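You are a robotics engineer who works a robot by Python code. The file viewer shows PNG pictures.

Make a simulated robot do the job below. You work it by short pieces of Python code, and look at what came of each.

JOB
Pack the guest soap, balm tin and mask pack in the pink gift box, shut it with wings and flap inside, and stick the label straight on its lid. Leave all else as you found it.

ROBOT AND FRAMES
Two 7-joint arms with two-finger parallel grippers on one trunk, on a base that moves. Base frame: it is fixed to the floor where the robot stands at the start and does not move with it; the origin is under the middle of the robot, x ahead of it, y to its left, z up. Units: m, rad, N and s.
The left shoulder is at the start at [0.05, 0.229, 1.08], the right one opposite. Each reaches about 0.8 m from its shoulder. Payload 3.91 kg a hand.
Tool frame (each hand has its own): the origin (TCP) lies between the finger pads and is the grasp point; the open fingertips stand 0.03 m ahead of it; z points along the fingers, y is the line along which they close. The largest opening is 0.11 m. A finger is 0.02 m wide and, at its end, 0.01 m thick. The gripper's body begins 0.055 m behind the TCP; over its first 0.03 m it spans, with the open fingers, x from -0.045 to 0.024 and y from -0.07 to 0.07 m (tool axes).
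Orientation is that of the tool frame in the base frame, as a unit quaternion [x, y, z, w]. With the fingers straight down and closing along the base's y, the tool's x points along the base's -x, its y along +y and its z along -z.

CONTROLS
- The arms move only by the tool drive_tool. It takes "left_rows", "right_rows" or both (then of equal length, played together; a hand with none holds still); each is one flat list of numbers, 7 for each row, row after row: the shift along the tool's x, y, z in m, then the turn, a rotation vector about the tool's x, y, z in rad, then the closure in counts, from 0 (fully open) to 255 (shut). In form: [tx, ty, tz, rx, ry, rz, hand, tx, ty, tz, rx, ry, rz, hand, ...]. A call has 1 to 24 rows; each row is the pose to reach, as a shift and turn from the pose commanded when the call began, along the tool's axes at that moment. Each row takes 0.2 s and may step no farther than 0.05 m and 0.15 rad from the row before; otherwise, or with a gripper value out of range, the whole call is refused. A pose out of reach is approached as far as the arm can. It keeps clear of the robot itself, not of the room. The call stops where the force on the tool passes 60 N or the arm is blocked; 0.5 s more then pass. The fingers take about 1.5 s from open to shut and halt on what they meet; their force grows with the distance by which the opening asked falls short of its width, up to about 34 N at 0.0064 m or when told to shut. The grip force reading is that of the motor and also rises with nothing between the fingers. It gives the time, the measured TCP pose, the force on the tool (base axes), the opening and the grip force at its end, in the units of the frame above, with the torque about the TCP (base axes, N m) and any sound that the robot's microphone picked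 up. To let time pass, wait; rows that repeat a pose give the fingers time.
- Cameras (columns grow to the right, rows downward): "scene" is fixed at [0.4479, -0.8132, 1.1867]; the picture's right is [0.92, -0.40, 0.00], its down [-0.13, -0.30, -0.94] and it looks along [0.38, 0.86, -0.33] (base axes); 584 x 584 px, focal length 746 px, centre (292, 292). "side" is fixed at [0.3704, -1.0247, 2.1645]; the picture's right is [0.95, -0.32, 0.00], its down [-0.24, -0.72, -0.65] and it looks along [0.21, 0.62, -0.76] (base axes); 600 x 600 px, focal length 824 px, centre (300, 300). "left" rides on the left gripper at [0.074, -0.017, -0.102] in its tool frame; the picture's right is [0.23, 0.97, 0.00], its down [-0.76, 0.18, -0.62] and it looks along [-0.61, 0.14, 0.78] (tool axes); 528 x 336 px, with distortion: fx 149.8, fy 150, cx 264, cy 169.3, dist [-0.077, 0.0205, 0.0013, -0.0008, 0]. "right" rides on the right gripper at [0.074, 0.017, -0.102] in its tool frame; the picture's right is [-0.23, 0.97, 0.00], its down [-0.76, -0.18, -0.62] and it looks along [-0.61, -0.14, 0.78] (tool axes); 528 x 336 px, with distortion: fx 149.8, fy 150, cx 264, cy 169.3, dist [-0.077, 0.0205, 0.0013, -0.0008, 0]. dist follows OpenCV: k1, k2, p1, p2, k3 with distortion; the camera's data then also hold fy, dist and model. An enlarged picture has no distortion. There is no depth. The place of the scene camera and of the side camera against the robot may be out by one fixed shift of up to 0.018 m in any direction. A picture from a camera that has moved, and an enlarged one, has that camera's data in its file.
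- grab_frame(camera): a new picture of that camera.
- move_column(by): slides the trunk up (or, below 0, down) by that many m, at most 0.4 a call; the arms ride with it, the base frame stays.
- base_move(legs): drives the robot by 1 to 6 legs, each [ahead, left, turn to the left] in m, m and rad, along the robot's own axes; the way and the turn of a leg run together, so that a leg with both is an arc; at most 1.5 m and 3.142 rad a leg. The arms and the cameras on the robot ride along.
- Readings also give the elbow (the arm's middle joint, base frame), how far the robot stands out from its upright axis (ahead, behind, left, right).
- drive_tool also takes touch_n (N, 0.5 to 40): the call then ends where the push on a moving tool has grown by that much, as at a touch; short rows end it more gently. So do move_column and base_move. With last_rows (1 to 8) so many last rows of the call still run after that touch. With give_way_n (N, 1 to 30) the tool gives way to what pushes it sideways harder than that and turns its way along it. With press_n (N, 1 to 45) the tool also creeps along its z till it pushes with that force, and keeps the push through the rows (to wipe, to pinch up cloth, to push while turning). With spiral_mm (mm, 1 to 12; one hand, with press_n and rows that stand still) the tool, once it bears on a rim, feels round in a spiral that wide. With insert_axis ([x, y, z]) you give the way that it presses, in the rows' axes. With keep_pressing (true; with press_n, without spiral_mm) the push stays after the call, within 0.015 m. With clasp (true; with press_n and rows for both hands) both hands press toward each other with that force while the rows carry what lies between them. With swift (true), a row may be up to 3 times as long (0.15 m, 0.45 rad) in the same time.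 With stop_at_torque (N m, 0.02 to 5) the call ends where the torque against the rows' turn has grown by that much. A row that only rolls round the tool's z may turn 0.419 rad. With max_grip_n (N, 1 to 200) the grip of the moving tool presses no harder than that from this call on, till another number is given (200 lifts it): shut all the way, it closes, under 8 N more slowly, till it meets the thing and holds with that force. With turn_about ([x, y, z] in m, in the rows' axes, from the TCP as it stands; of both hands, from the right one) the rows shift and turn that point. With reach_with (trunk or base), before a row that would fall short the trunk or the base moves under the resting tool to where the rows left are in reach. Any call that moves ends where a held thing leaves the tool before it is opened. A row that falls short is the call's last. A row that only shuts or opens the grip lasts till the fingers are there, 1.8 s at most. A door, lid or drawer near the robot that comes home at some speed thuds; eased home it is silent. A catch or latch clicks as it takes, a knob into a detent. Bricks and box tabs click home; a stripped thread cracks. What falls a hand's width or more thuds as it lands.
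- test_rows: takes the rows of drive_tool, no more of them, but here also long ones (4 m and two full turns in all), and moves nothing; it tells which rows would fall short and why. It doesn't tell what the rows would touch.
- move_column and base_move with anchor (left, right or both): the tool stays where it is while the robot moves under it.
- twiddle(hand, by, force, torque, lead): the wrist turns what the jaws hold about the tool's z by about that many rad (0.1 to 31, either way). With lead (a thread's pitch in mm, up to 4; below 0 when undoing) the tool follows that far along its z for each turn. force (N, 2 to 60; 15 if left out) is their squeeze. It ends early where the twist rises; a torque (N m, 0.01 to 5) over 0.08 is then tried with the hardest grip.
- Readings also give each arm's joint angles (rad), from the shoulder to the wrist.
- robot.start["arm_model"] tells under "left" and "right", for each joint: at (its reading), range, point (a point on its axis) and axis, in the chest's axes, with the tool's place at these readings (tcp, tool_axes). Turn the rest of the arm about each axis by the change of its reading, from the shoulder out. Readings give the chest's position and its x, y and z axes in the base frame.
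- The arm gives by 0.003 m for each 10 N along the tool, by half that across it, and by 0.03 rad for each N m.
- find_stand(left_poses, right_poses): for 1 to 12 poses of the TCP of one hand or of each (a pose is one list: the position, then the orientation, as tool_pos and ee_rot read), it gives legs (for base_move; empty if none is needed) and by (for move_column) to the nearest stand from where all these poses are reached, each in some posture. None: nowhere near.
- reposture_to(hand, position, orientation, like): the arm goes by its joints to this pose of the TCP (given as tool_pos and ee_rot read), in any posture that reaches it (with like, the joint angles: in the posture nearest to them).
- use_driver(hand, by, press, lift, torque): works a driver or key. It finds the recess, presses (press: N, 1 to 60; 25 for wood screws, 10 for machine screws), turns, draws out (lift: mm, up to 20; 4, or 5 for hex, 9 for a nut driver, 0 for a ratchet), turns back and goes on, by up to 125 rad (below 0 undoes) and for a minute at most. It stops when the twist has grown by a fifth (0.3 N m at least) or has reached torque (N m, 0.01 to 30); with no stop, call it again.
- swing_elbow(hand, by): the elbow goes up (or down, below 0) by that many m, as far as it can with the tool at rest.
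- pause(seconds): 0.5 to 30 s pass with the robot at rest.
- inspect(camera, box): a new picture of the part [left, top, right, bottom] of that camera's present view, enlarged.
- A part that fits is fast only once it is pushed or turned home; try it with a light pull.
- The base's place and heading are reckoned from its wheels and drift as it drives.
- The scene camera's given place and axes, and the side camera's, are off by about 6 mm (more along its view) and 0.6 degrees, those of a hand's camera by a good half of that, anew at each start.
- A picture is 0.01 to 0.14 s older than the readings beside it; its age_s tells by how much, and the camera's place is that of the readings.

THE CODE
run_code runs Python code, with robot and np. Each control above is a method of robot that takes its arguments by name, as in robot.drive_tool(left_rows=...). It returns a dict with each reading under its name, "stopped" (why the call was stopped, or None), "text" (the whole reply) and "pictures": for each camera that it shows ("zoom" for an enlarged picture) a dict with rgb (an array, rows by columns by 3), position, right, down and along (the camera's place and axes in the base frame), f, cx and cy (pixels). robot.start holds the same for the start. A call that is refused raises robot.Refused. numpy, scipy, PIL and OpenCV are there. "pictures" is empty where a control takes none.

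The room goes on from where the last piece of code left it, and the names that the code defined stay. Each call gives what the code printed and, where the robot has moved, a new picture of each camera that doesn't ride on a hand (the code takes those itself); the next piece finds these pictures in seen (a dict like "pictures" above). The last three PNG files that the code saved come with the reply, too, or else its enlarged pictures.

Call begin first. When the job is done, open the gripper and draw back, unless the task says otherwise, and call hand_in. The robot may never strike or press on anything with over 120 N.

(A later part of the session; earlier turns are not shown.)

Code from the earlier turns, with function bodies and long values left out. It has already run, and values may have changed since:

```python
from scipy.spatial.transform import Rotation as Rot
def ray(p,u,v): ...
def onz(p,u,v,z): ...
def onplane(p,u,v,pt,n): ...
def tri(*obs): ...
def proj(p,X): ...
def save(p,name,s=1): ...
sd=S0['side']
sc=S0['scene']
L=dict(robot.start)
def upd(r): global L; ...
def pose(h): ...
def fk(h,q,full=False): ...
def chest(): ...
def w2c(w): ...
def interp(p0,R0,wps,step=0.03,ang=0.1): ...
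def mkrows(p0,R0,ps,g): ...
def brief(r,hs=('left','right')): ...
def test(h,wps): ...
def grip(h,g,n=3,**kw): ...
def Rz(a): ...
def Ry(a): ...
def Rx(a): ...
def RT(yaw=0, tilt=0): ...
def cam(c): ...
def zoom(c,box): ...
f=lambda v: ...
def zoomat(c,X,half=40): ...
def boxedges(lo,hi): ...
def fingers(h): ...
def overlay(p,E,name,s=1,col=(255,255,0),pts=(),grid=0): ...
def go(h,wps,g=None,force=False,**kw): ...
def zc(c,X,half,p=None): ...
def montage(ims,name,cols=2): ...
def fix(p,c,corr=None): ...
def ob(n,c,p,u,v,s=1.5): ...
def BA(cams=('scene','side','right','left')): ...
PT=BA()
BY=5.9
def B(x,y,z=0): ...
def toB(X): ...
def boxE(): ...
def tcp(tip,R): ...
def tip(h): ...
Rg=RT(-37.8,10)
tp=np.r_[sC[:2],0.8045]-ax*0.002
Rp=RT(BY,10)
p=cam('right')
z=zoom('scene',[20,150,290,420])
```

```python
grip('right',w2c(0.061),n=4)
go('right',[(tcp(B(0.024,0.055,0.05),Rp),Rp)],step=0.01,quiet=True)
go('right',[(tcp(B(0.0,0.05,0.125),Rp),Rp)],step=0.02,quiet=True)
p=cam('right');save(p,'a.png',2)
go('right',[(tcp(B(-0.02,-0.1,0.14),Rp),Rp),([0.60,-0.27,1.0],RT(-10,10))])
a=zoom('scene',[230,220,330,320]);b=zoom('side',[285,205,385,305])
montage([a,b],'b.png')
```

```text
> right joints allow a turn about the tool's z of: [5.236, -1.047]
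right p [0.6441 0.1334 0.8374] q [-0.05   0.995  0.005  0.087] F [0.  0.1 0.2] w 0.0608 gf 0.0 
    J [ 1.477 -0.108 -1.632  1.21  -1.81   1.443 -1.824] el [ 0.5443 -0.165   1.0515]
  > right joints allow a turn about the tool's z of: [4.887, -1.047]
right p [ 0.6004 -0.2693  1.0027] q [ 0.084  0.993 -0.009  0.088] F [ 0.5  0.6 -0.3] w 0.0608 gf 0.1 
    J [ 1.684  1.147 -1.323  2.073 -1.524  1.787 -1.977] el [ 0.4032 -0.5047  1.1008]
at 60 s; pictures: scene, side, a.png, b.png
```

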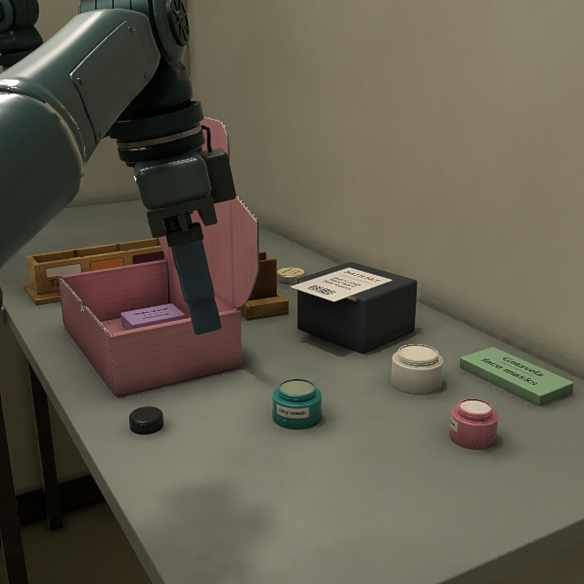

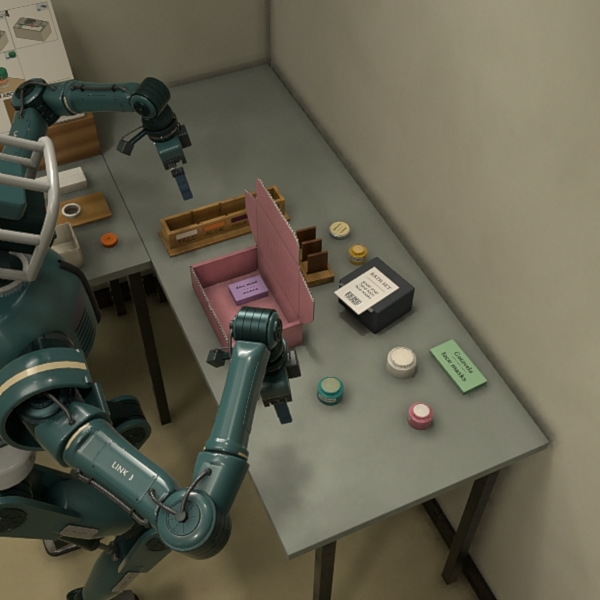

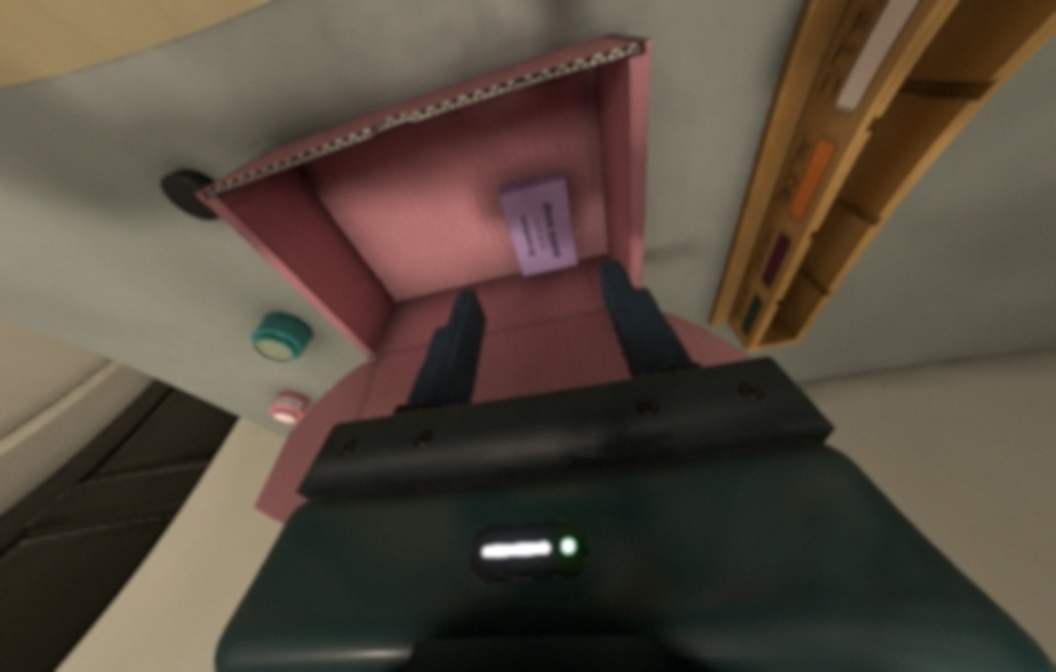

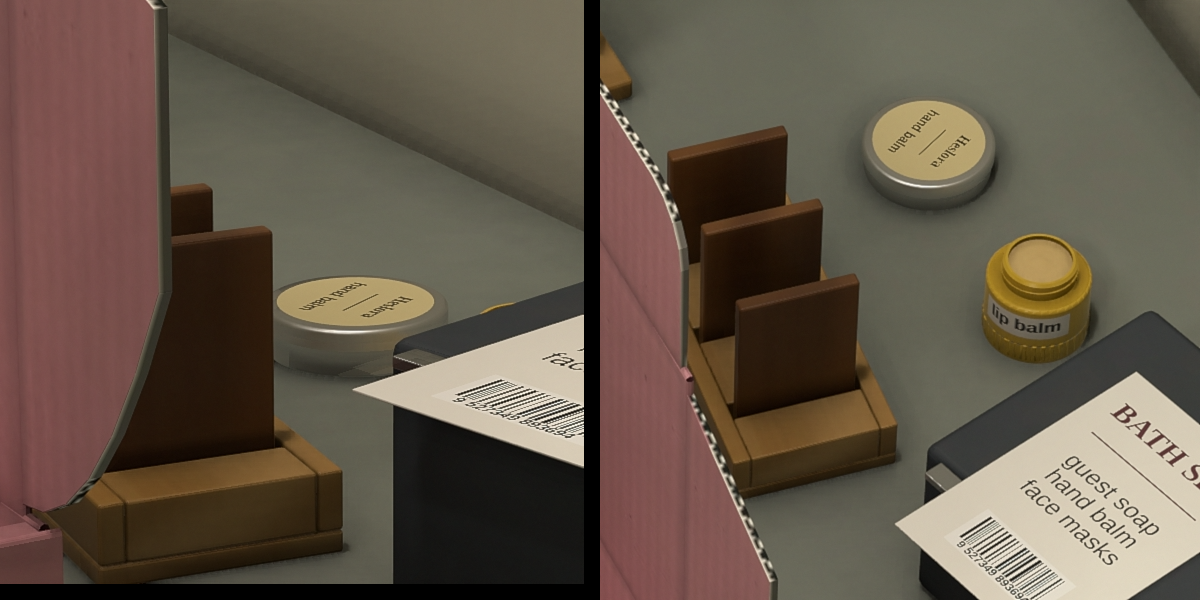

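```python
fa,fb=fix(a,'scene'),fix(b,'side')
print('tin top',tri((fa,355,301),(fb,328,140)))
print('slat',tri((fa,270,228),(fb,257,276)),tri((fa,211,185),(fb,220,201)))
print('slat far',onz(fb,186,128,0.875),onz(fb,70,155,0.875))
print('tin width',onz(fb,263,148,0.809),onz(fb,396,146,0.809))
print('lip',onz(fb,440,260,0.83))
fsd=fix(sd,'side');fsc=fix(sc,'scene')
for n,uv in [('front near corner',(288,556)),('back near corner',(550,441)),('front mid',(152,262)),('back far',(270,64)),('t2 edge',(90,279))]:
    print(n,onz(fsd,*uv,0.799),toB(onz(fsd,*uv,0.799)))
print('rack',onz(fsd,285,186,0.86),onz(fsd,160,218,0.86),onz(fsd,167,232,0.86))
print(L['chest position'])
c=fix(zoom('side',[0,200,300,500]),'side')
cp,cR=chest()
E=[(cp+cR@a_,cp+cR@b_) for a_,b_ in boxedges([-0.12,-0.18,-0.30],[0.14,0.18,-0.26])]
overlay(c,E,'a.png')
go('right',[([0.56,-0.30,0.96],RT(-150,0))],ang=0.14,quiet=True)
p=cam('right');overlay(fix(p,'right'),E,'b.png',2)
```

```text
tin top (array([0.9085, 0.2542, 0.8112]), [0.0001, 0.0001])
slat (array([0.8349, 0.1363, 0.875 ]), [0.0002, 0.0002]) (array([0.8349, 0.1763, 0.8751]), [0.0003, 0.0003])
slat far [0.8352 0.2163 0.875 ] [0.7897 0.216  0.875 ]
tin width [0.8837 0.2598 0.809 ] [0.9335 0.245  0.809 ]
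lip [0.9191 0.1635 0.83  ]
front near corner [ 0.552  -0.4607  0.799 ] [-0.1325 -0.5259 -0.    ]
back near corner [ 1.0975 -0.399   0.799 ] [ 0.4165 -0.5206 -0.    ]
front mid [0.471  0.2938 0.799 ] [-0.1355  0.2329 -0.    ]
back far [0.954  0.9593 0.799 ] [ 0.4134  0.8453 -0.    ]
t2 edge [0.3296 0.2849 0.799 ] [-0.277   0.2387 -0.    ]
rack [0.8152 0.3812 0.86  ] [0.5119 0.3643 0.86  ] [0.5173 0.3153 0.86  ]
[0.1734, -0.014, 1.0804]
at 64 s; pictures: scene, side, a.png, b.png
```

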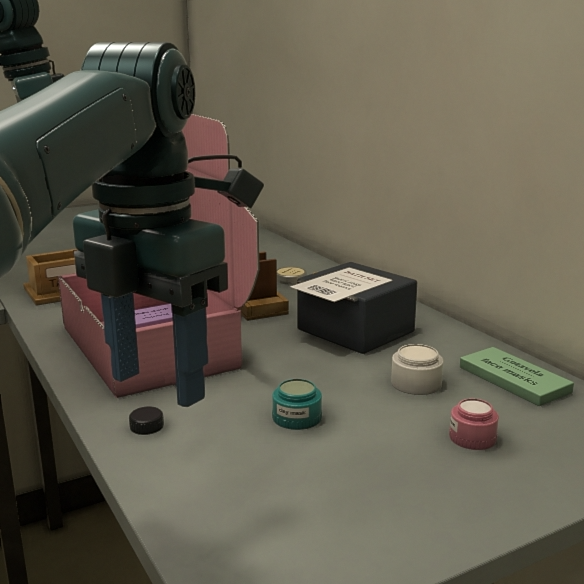

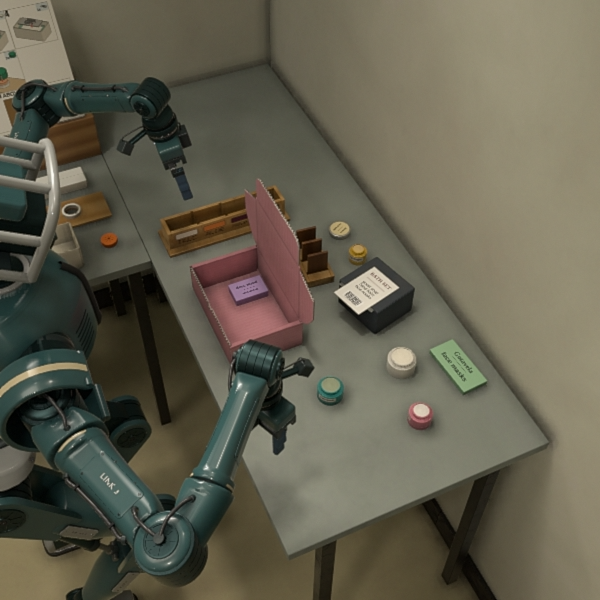

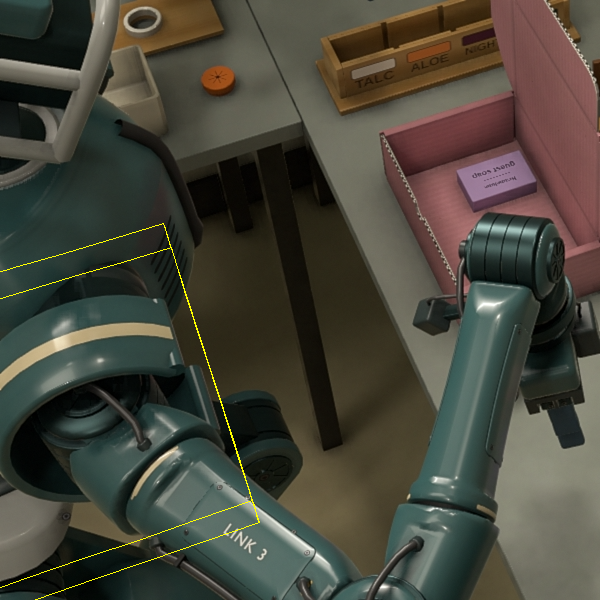

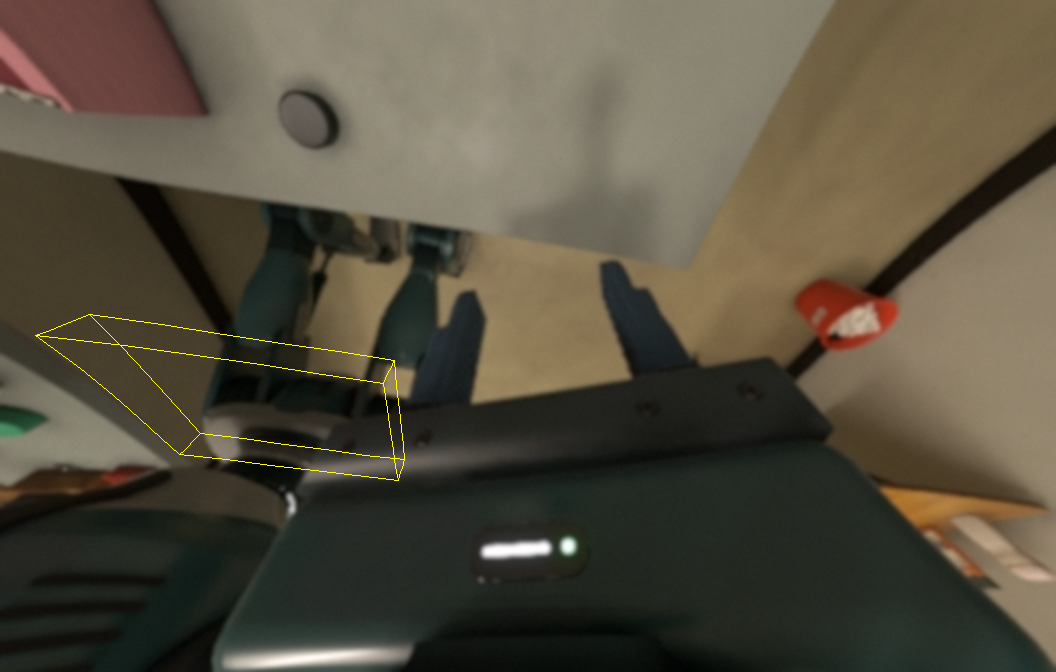

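```python
cp,cR=chest()
for uv in[(202,235),(180,300),(175,160),(112,40)]:
    for yy in(-0.06,0,0.06):
        X=onplane(c,*uv,cp+cR[:,1]*yy,cR[:,1]);print(uv,yy,cR.T@(X-cp),end=' | ')
    print()
go('right',[([0.55,-0.36,1.0],RT(-60,5))],ang=0.14,quiet=True)
go('left',[([0.56,0.38,1.05],RT(0,10))],quiet=True)
r=upd(robot.base_move(legs=[[0.093,0.035,-0.077]],touch_n=8));brief(r);print(L['robot x, y, heading'],L['chest position'])
```

```text
(202, 235) -0.06 [ 0.1646 -0.06   -0.0158] | (202, 235) 0 [ 0.1671 -0.     -0.085 ] | (202, 235) 0.06 [ 0.1697  0.06   -0.1542] | 
(180, 300) -0.06 [ 0.1311 -0.06   -0.0921] | (180, 300) 0 [ 0.1316 -0.     -0.1661] | (180, 300) 0.06 [ 0.1321  0.06   -0.24  ] | 
(175, 160) -0.06 [ 0.1596 -0.06    0.0833] | (175, 160) 0 [0.1619 0.     0.0203] | (175, 160) 0.06 [ 0.1641  0.06   -0.0427] | 
(112, 40) -0.06 [ 0.1389 -0.06    0.2265] | (112, 40) 0 [ 0.1399 -0.      0.1724] | (112, 40) 0.06 [0.1408 0.06   0.1184] | 
left p [0.6842 0.3903 1.0501] q [ 0.038  0.995 -0.005  0.089] F [-0.3  0.1  0.4] w 0.1098 gf 0.1 
    J [ 1.838  1.274 -1.37   1.881  1.698 -1.826  0.553] el [0.4207 0.5469 1.1161]
right p [ 0.6155 -0.3486  0.9993] q [ 0.531  0.846 -0.024  0.036] F [-0.3 -0.3  0.4] w 0.0608 gf 0.0 
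    J [ 1.663  1.414 -1.292  2.101 -1.449  1.908 -1.326] el [ 0.3841 -0.5069  1.0923]
[0.2712, 0.0283, -0.002] [0.2679, 0.026, 1.0813]
at 71 s; pictures: scene, side
```

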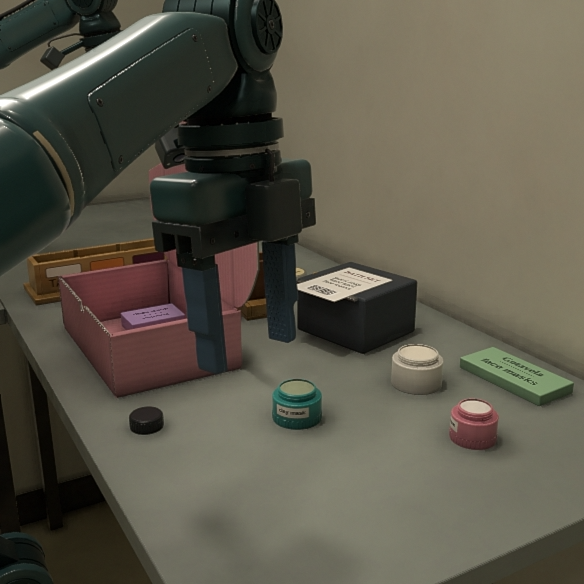

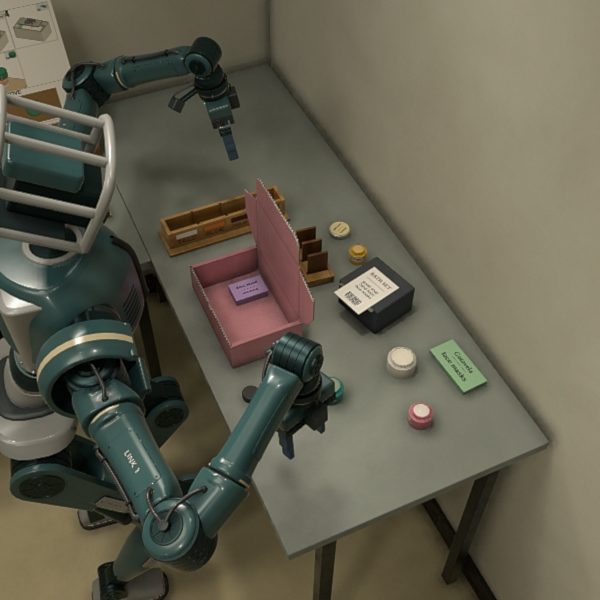

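```python
tinC=np.array([0.9085,0.2542,0.8112])
Rg=RT(-15,10)
go('left',[(tcp([0.86,0.36,0.98],Rg),Rg),(tcp([0.905,0.27,0.92],Rg),Rg)],g=w2c(0.08),quiet=True)
go('left',[(tcp([0.9085,0.2542,0.86],Rg),Rg)],step=0.015)
p=cam('left');q=fix(zc('left',tinC,60,p),'left')
def circ(C,r,n=24): return [(C+r*np.array([np.cos(2*np.pi*i/n),np.sin(2*np.pi*i/n),0]),C+r*np.array([np.cos(2*np.pi*(i+1)/n),np.sin(2*np.pi*(i+1)/n),0])) for i in range(n)]
overlay(q,fingers('left')+circ(tinC,0.0222),'a.png',2,pts=[tinC])
```

```text
> left joints allow a turn about the tool's z of: [3.142, -2.793]
left p [0.904  0.2558 0.89  ] q [ 0.13   0.988 -0.012  0.085] F [-0.3 -0.1 -0.7] w 0.0801 gf 0.1 
    J [ 1.543  0.504 -1.513  0.995  1.487 -1.426  0.232] el [0.5959 0.386  1.071 ]
at 75 s; pictures: scene, side, a.png
```

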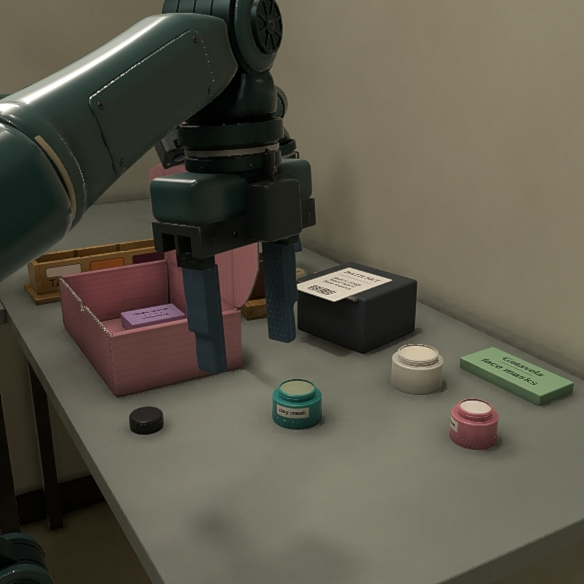

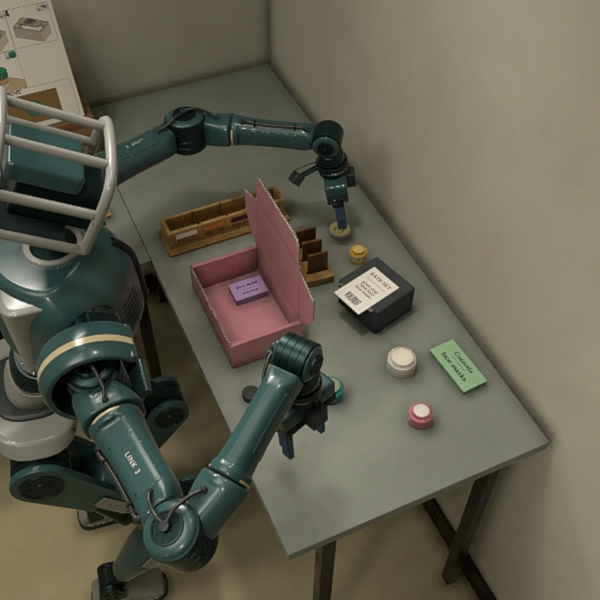

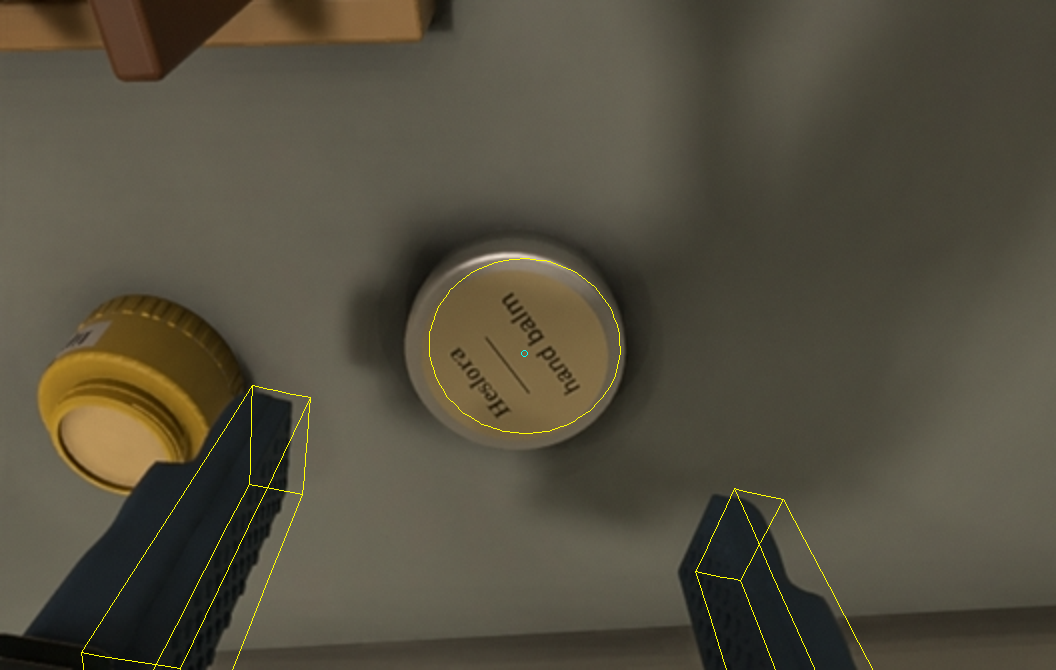

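```python
go('left',[(tcp([0.909,0.254,0.82],Rg),Rg)],step=0.012,quiet=True)
go('left',[(tcp([0.909,0.254,0.8025],Rg),Rg)],step=0.003,touch_n=3)
print(tip('left'))
save(cam('left'),'a.png',2)
grip('left',255,n=3,max_grip_n=12)
tinTip=tip('left');print(tinTip)
go('left',[(tcp([0.909,0.254,0.83],Rg),Rg)],step=0.008,quiet=True)
go('left',[(tcp([0.90,0.28,0.92],Rg),Rg)],step=0.02)
save(cam('left'),'b.png',2)
```

```text
> left joints allow a turn about the tool's z of: [3.142, -2.793]
left p [0.9034 0.2552 0.8327] q [ 0.13   0.988 -0.009  0.088] F [-0.7 -0.3  0. ] w 0.0801 gf 0.0 
    J [ 1.442  0.497 -1.518  0.984  1.438 -1.326  0.234] el [0.5972 0.3861 1.0432]
[0.9085 0.254  0.8032]
  > left joints allow a turn about the tool's z of: [3.142, -2.793]
left p [0.9042 0.2536 0.8337] q [ 0.129  0.988 -0.01   0.089] F [ 0.  -0.4  2.9] w 0.0506 gf 10.2 
    J [ 1.449  0.497 -1.539  0.983  1.454 -1.312  0.234] el [0.5972 0.3858 1.0466]
[0.9094 0.2523 0.8042]
  > left joints allow a turn about the tool's z of: [3.142, -2.793]
left p [0.8965 0.2816 0.9487] q [ 0.13   0.988 -0.009  0.085] F [-1.1  0.1 -1.4] w 0.0506 gf 9.9 
    J [ 1.632  0.567 -1.487  1.028  1.518 -1.531  0.199] el [0.5918 0.4038 1.0965]
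at 83 s; pictures: scene, side, a.png, b.png
```

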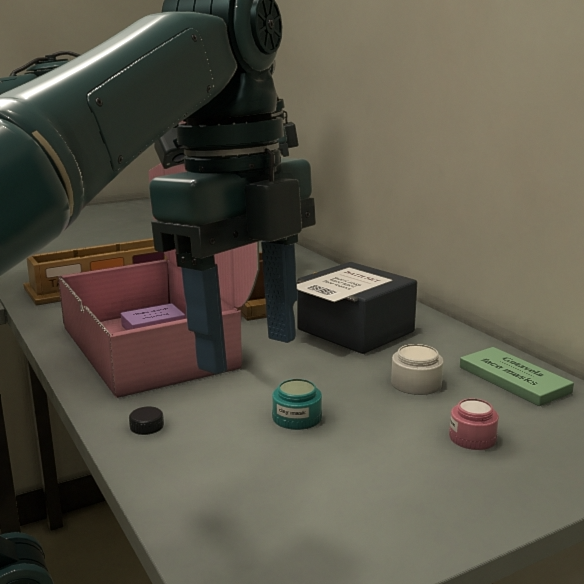

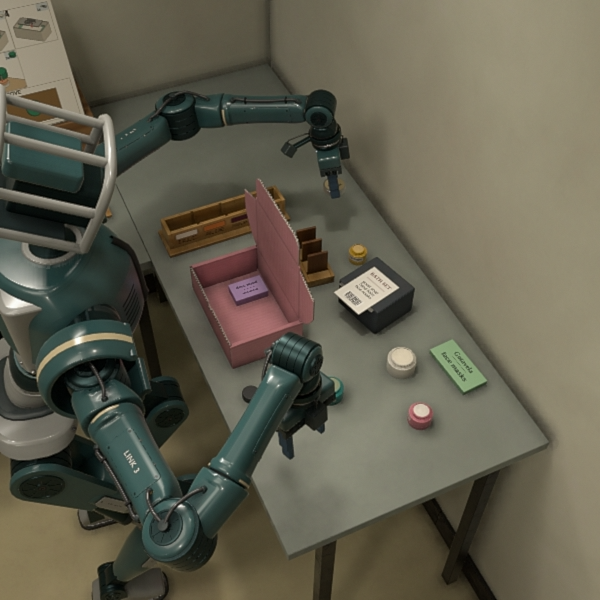

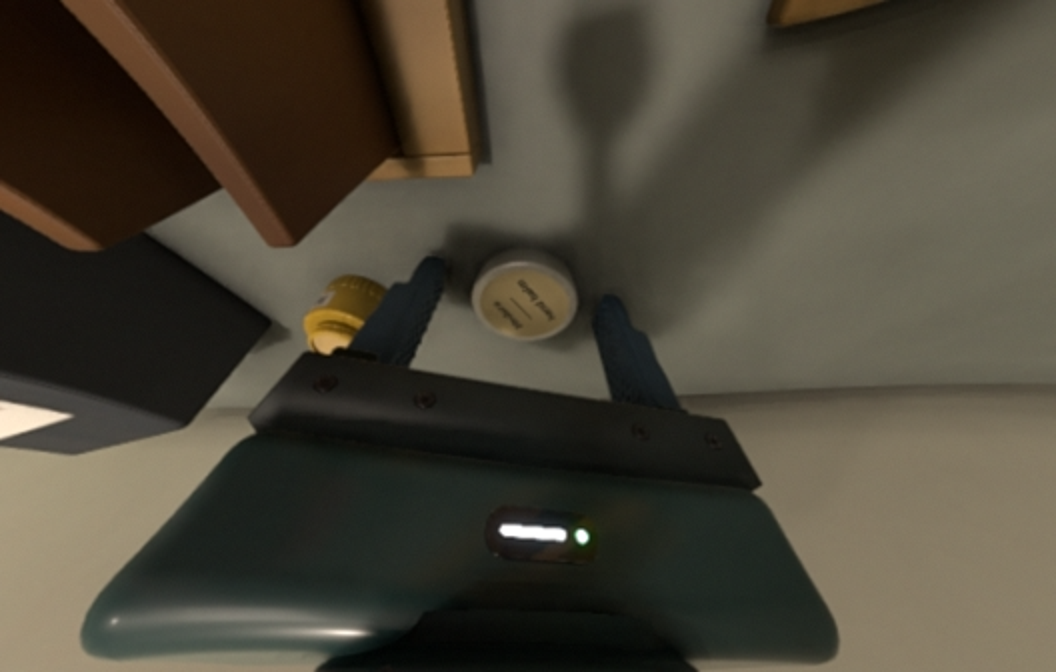

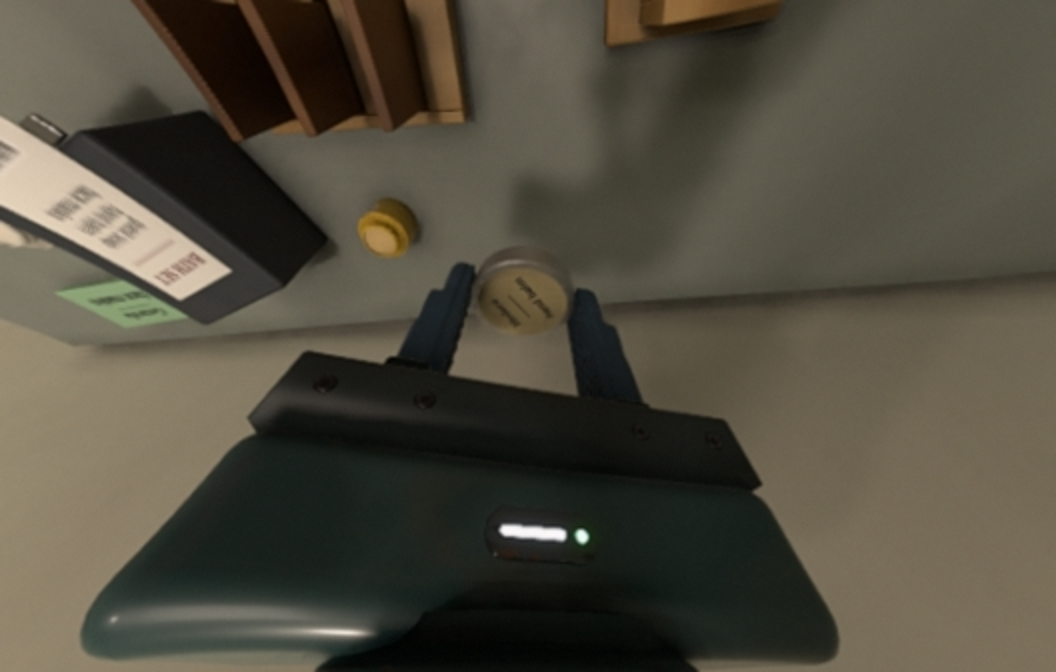

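```python
go('left',[(tcp([0.84,0.38,0.95],Rg),Rg),(tcp([0.72,0.39,0.96],Rg),Rg)],quiet=True,step=0.02)
r=upd(robot.base_move(legs=[[-0.11,-0.025,0.0]],touch_n=8));brief(r,('left',));print(L['robot x, y, heading'],L['chest position'])
Rp=RT(BY,10)
go('left',[(tcp(B(-0.04,0.2,0.14),Rp),Rp),(tcp(B(-0.027,0.008,0.10),Rp),Rp)],step=0.02)
p=cam('left');q=fix(zc('left',B(0,0,0.03),105,p),'left')
overlay(q,boxE()+circ(B(-0.027,0.008,0.003),0.026)+fingers('left'),'a.png',2)
```

```text
left p [0.6045 0.3651 0.9908] q [ 0.131  0.988 -0.013  0.084] F [-0.5  0.1  0.6] w 0.0506 gf 9.5 
    J [ 1.658  1.255 -1.375  1.82   1.62  -1.67   0.312] el [0.3222 0.5176 1.0982]
[0.1561, 0.003, -0.002] [0.1577, 0.0004, 1.0856]
  > left joints allow a turn about the tool's z of: [4.363, -1.571]
left p [0.5972 0.0798 0.9289] q [-0.051  0.995  0.004  0.087] F [ 0.3 -0.5 -0.3] w 0.0506 gf 9.6 
    J [ 1.609  0.524 -1.499  1.888  1.459 -1.627  1.463] el [0.4856 0.3654 1.092 ]
at 93 s; pictures: scene, side, a.png
```

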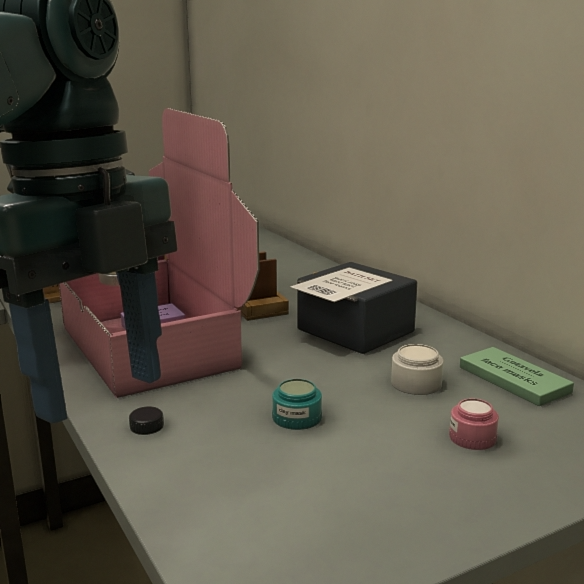

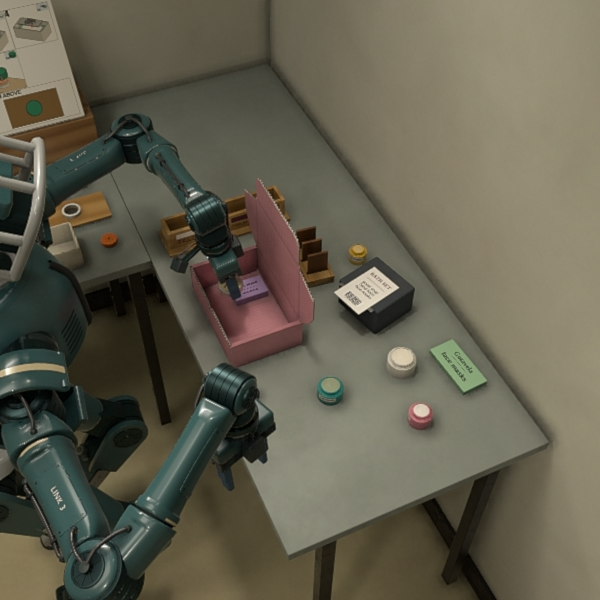

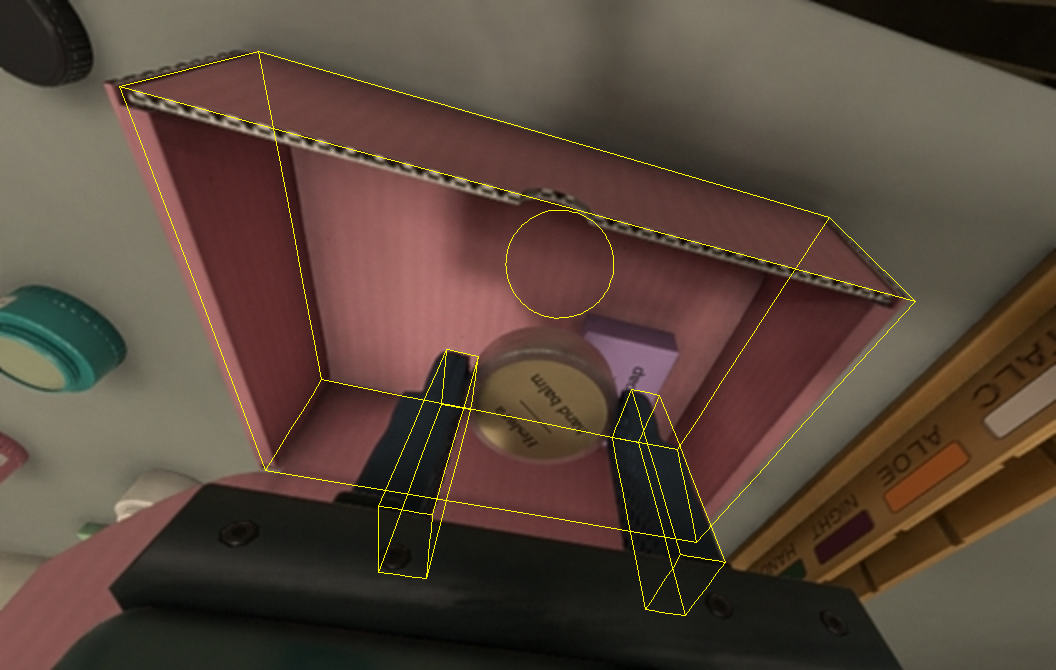

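```python
go('left',[(tcp(B(-0.026,0.008,0.04),Rp),Rp)],step=0.012,quiet=True)
go('left',[(tcp(B(-0.026,0.008,0.005),Rp),Rp)],step=0.003,touch_n=3)
print(toB(tip('left')))
save(cam('left'),'a.png',2)
```

```text
err 0.0034 0.004
STOPPED: stopped in row 12 (left hand): the force on the tool changed by as much as was asked; the commanded pose now lies on the row's line, as far along as the tool got
  > left joints allow a turn about the tool's z of: [4.538, -1.571]
  > stopped in row 12 (left hand): the force on the tool changed by as much as was asked; the commanded pose now lies on the row's line, as far along as the tool got
left p [0.598  0.0802 0.8369] q [-0.05   0.995  0.003  0.087] F [-0.3 -0.2  0.7] w 0.0506 gf 9.5 
    J [ 1.442  0.524 -1.6    1.878  1.262 -1.496  1.477] el [0.4853 0.366  1.0416]
[-0.0259  0.0073  0.0084]
at 97 s; pictures: scene, side, a.png
```

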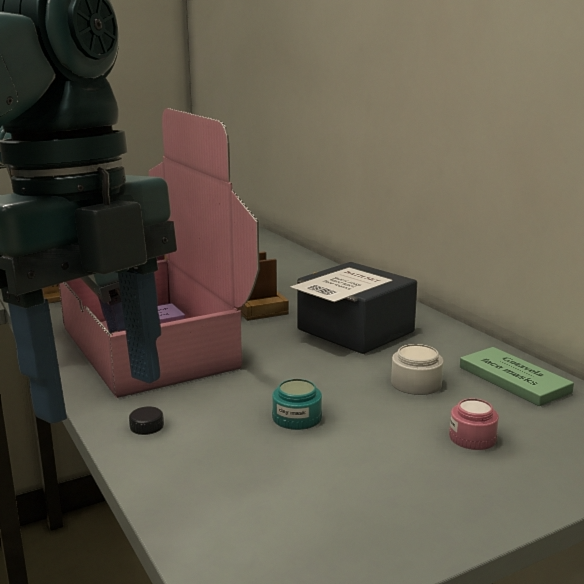

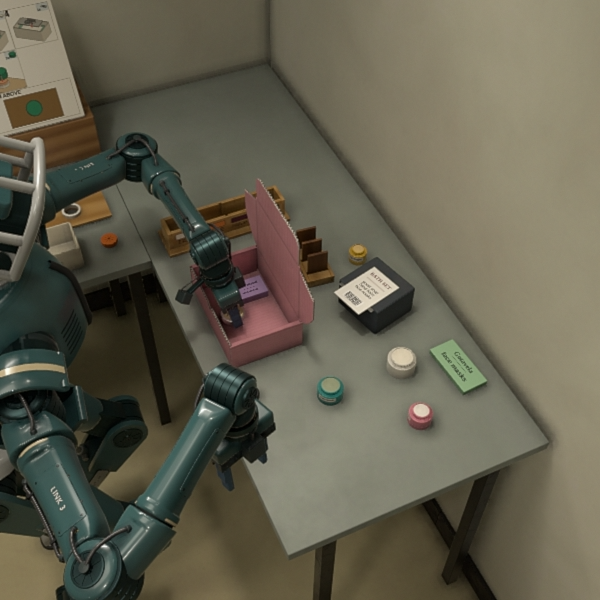

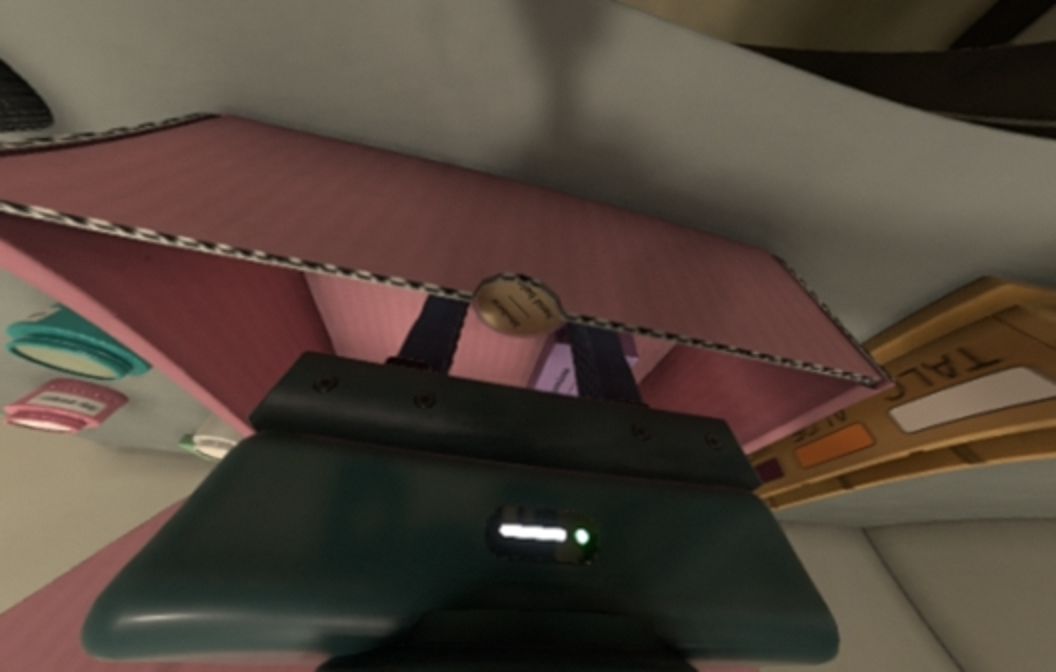

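```python
grip('left',w2c(0.061),n=4)
go('left',[(tcp(B(-0.026,0.008,0.04),Rp),Rp)],step=0.01,quiet=True)
go('left',[(tcp(B(-0.005,0.0,0.17),Rp),Rp)],step=0.025,quiet=True)
p=cam('left');q=fix(zc('left',B(0,0,0.03),90,p),'left')
overlay(q,boxE()+[(B(*a_),B(*b_)) for a_,b_ in boxedges([-0.05,-0.081,0.003],[0.069,-0.025,0.017])],'a.png',2)
go('left',[(B(-0.06,0.15,0.24),Rp),([0.52,0.30,1.05],RT(0,10))],quiet=True)
r=upd(robot.base_move(legs=[[0.03,-0.06,0.0],[0.0,0.0,0.45],[0.09,-0.045,0]],touch_n=8));brief(r);print(L['robot x, y, heading'],L['chest position'])
```

```text
> left joints allow a turn about the tool's z of: [4.538, -1.571]
left p [0.598  0.0802 0.8369] q [-0.05   0.995  0.003  0.087] F [ 0.7 -0.7 -0.9] w 0.0616 gf 0.0 
    J [ 1.442  0.524 -1.6    1.88   1.262 -1.496  1.477] el [0.4853 0.366  1.0416]
left p [0.4894 0.3637 1.0502] q [-0.218  0.972  0.018  0.082] F [-0.7  0.4 -0.6] w 0.0616 gf 0.1 
    J [ 1.815  1.243 -1.267  2.129  1.798 -1.873  0.925] el [0.2161 0.4736 1.1132]
right p [ 0.7645 -0.2517  0.9995] q [ 0.332  0.942 -0.016  0.04 ] F [-0.2  0.6  0.2] w 0.0608 gf 0.1 
    J [ 1.693  1.41  -1.314  2.098 -1.442  1.911 -1.326] el [ 0.6242 -0.4926  1.093 ]
[0.2909, -0.0658, 0.439] [0.2902, -0.0639, 1.0782]
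at 112 s; pictures: scene, side, a.png
```

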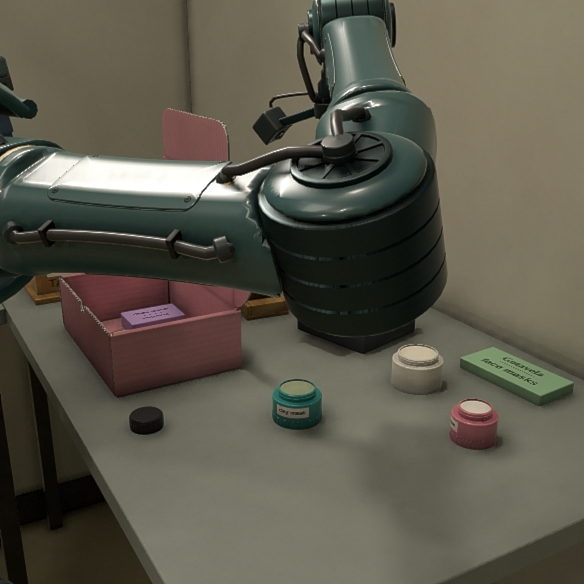

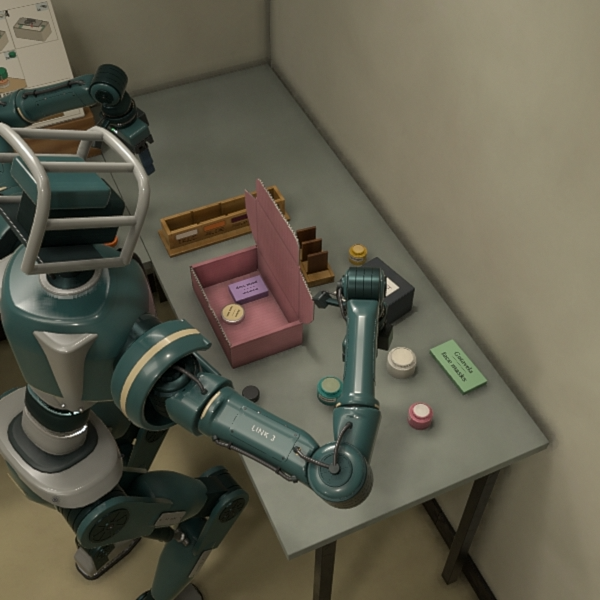

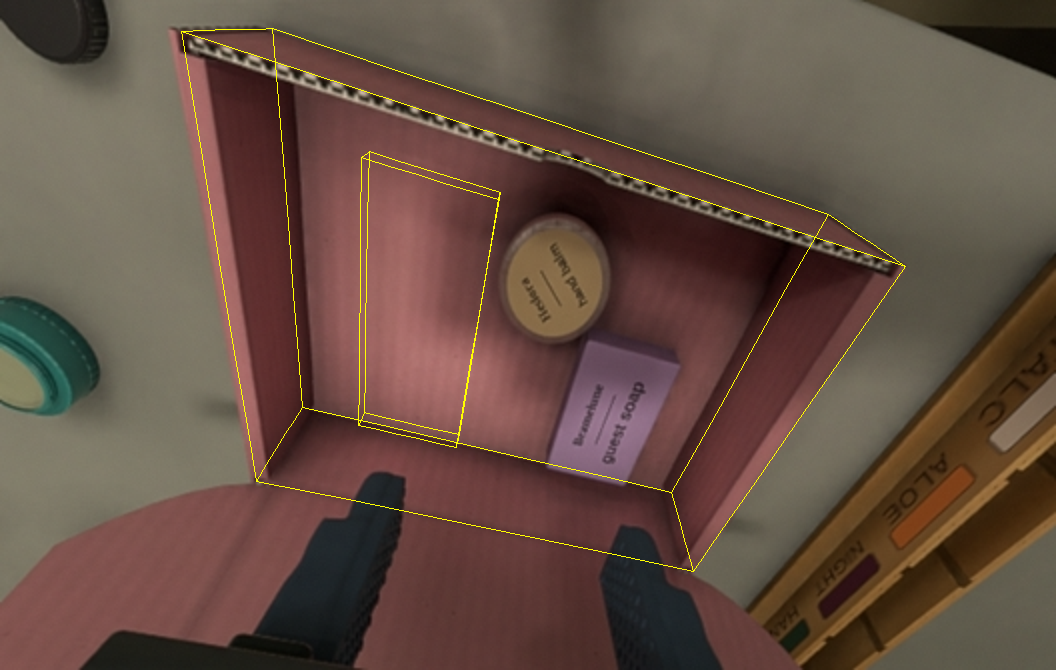

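```python
mC=np.mean([PT['mask%d'%i] for i in(1,2,3,4)],0);print(mC,toB(mC))
Rg=Rot.from_rotvec(np.radians(-3.5)*Rz(9.7).apply([0,1,0]))*RT(-80.3,10)
print(Rg.as_matrix())
go('right',[(tcp([0.90,-0.20,0.94],Rg),Rg),(tcp([0.965,-0.197,0.89],Rg),Rg)],g=w2c(0.074),step=0.02)
p=cam('right');q=fix(zc('right',mC,100,p),'right')
maskE=[(PT['mask%d'%i],PT['mask%d'%(i%4+1)]) for i in(1,2,3,4)]
overlay(q,fingers('right')+maskE+[(B(0.415,-0.52,0),B(0.415,-0.15,0))],'a.png',2)
```

```text
[ 1.0012 -0.1903  0.813 ] [ 0.3422 -0.303   0.014 ]
[[-0.1555  0.9839  0.0885]
 [ 0.9725  0.1682 -0.161 ]
 [-0.1733  0.061  -0.983 ]]
  > right joints allow a turn about the tool's z of: [4.014, -1.92]
right p [ 0.9621 -0.1915  0.9184] q [ 0.643  0.76  -0.035  0.087] F [ 0.3  0.  -0.2] w 0.0738 gf 0.1 
    J [ 1.566  0.873 -1.468  1.229 -1.787  1.717 -0.965] el [ 0.7222 -0.3621  1.0808]
at 115 s; pictures: scene, side, a.png
```

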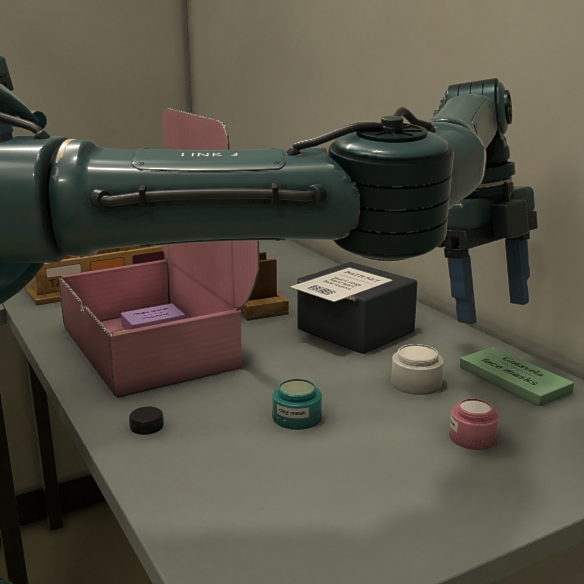

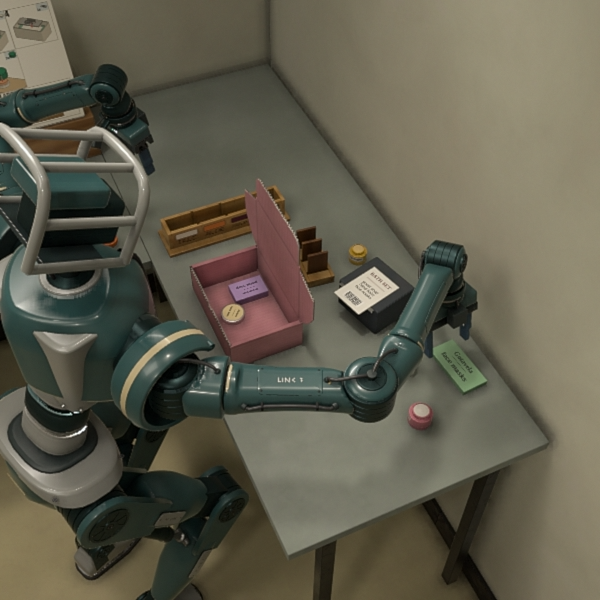

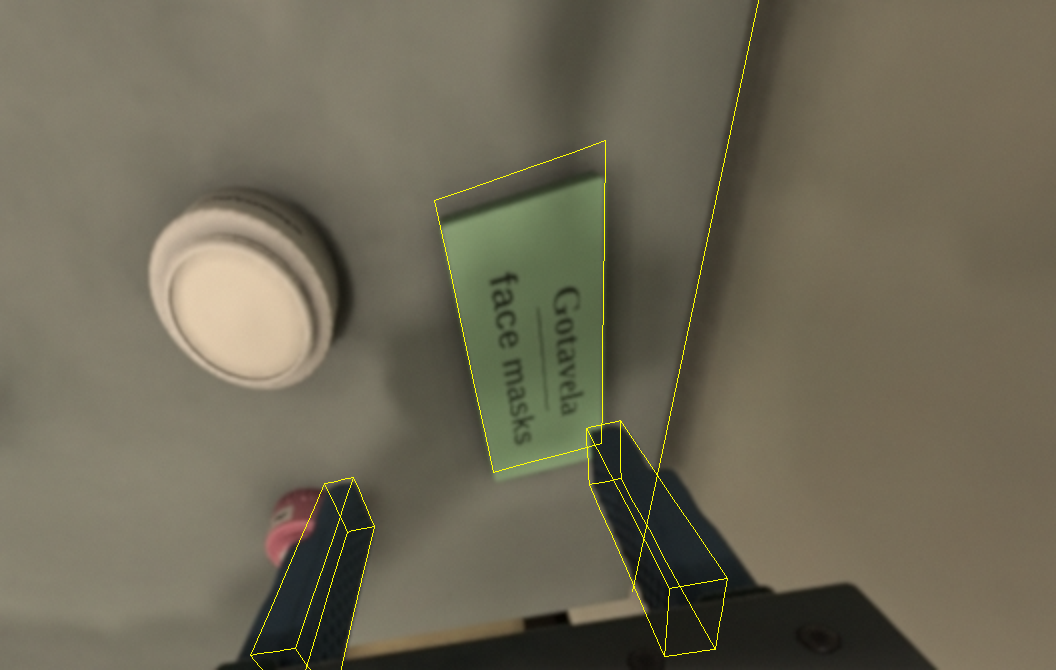

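```python
m1=onz(q,442/2,226/2,0.8125);m2=onz(q,604/2,179/2,0.8125);m4=onz(q,496/2,480/2,0.8125)
print(m1,m2,m4,np.linalg.norm(m2-m1),np.linalg.norm(m4-m1))
mC2=(m2+m4)/2;d=(m4-m1);myaw=np.degrees(np.arctan2(d[1],d[0]));print(mC2,myaw)
print('wall',onz(q,770/2,20/2,0.799),onz(q,672/2,460/2,0.799))
Rg=Rot.from_rotvec(np.radians(-3.0)*Rz(myaw+90).apply([0,1,0]))*RT(myaw,10)
tp=np.r_[mC2[:2],0.8048]+Rz(myaw).apply([0.003,0,0])
go('right',[(tcp(tp+[-0.008,0,0.05],Rg),Rg)],step=0.012,quiet=True)
go('right',[(tcp(tp+[0,0,0.022],Rg),Rg)],step=0.005,touch_n=4)
p=cam('right');q2=fix(zc('right',mC2,100,p),'right')
overlay(q2,fingers('right')+[(m1,m2),(m1,m4),(m2,m2+m4-m1),(m4,m2+m4-m1)],'a.png',2)
save(zoom('side',[390,260,530,400]),'b.png')
```

```text
[ 0.9648 -0.1445  0.8125] [ 1.0206 -0.1355  0.8125] [ 0.985  -0.2608  0.8125] 0.056492322674279255 0.11802660599713191
[ 1.0028 -0.1981  0.8125] -80.17595435159579
wall [ 1.0704 -0.1025  0.799 ] [ 1.0898 -0.2711  0.799 ]
  > right joints allow a turn about the tool's z of: [4.189, -1.92]
right p [ 1.0022 -0.1961  0.8558] q [ 0.642  0.761 -0.036  0.085] F [-0.2  0.9 -0.6] w 0.0738 gf 0.0 
    J [ 1.466  0.759 -1.491  0.955 -1.82   1.562 -1.1  ] el [ 0.7326 -0.3255  1.0543]
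at 119 s; pictures: scene, side, a.png, b.png
```

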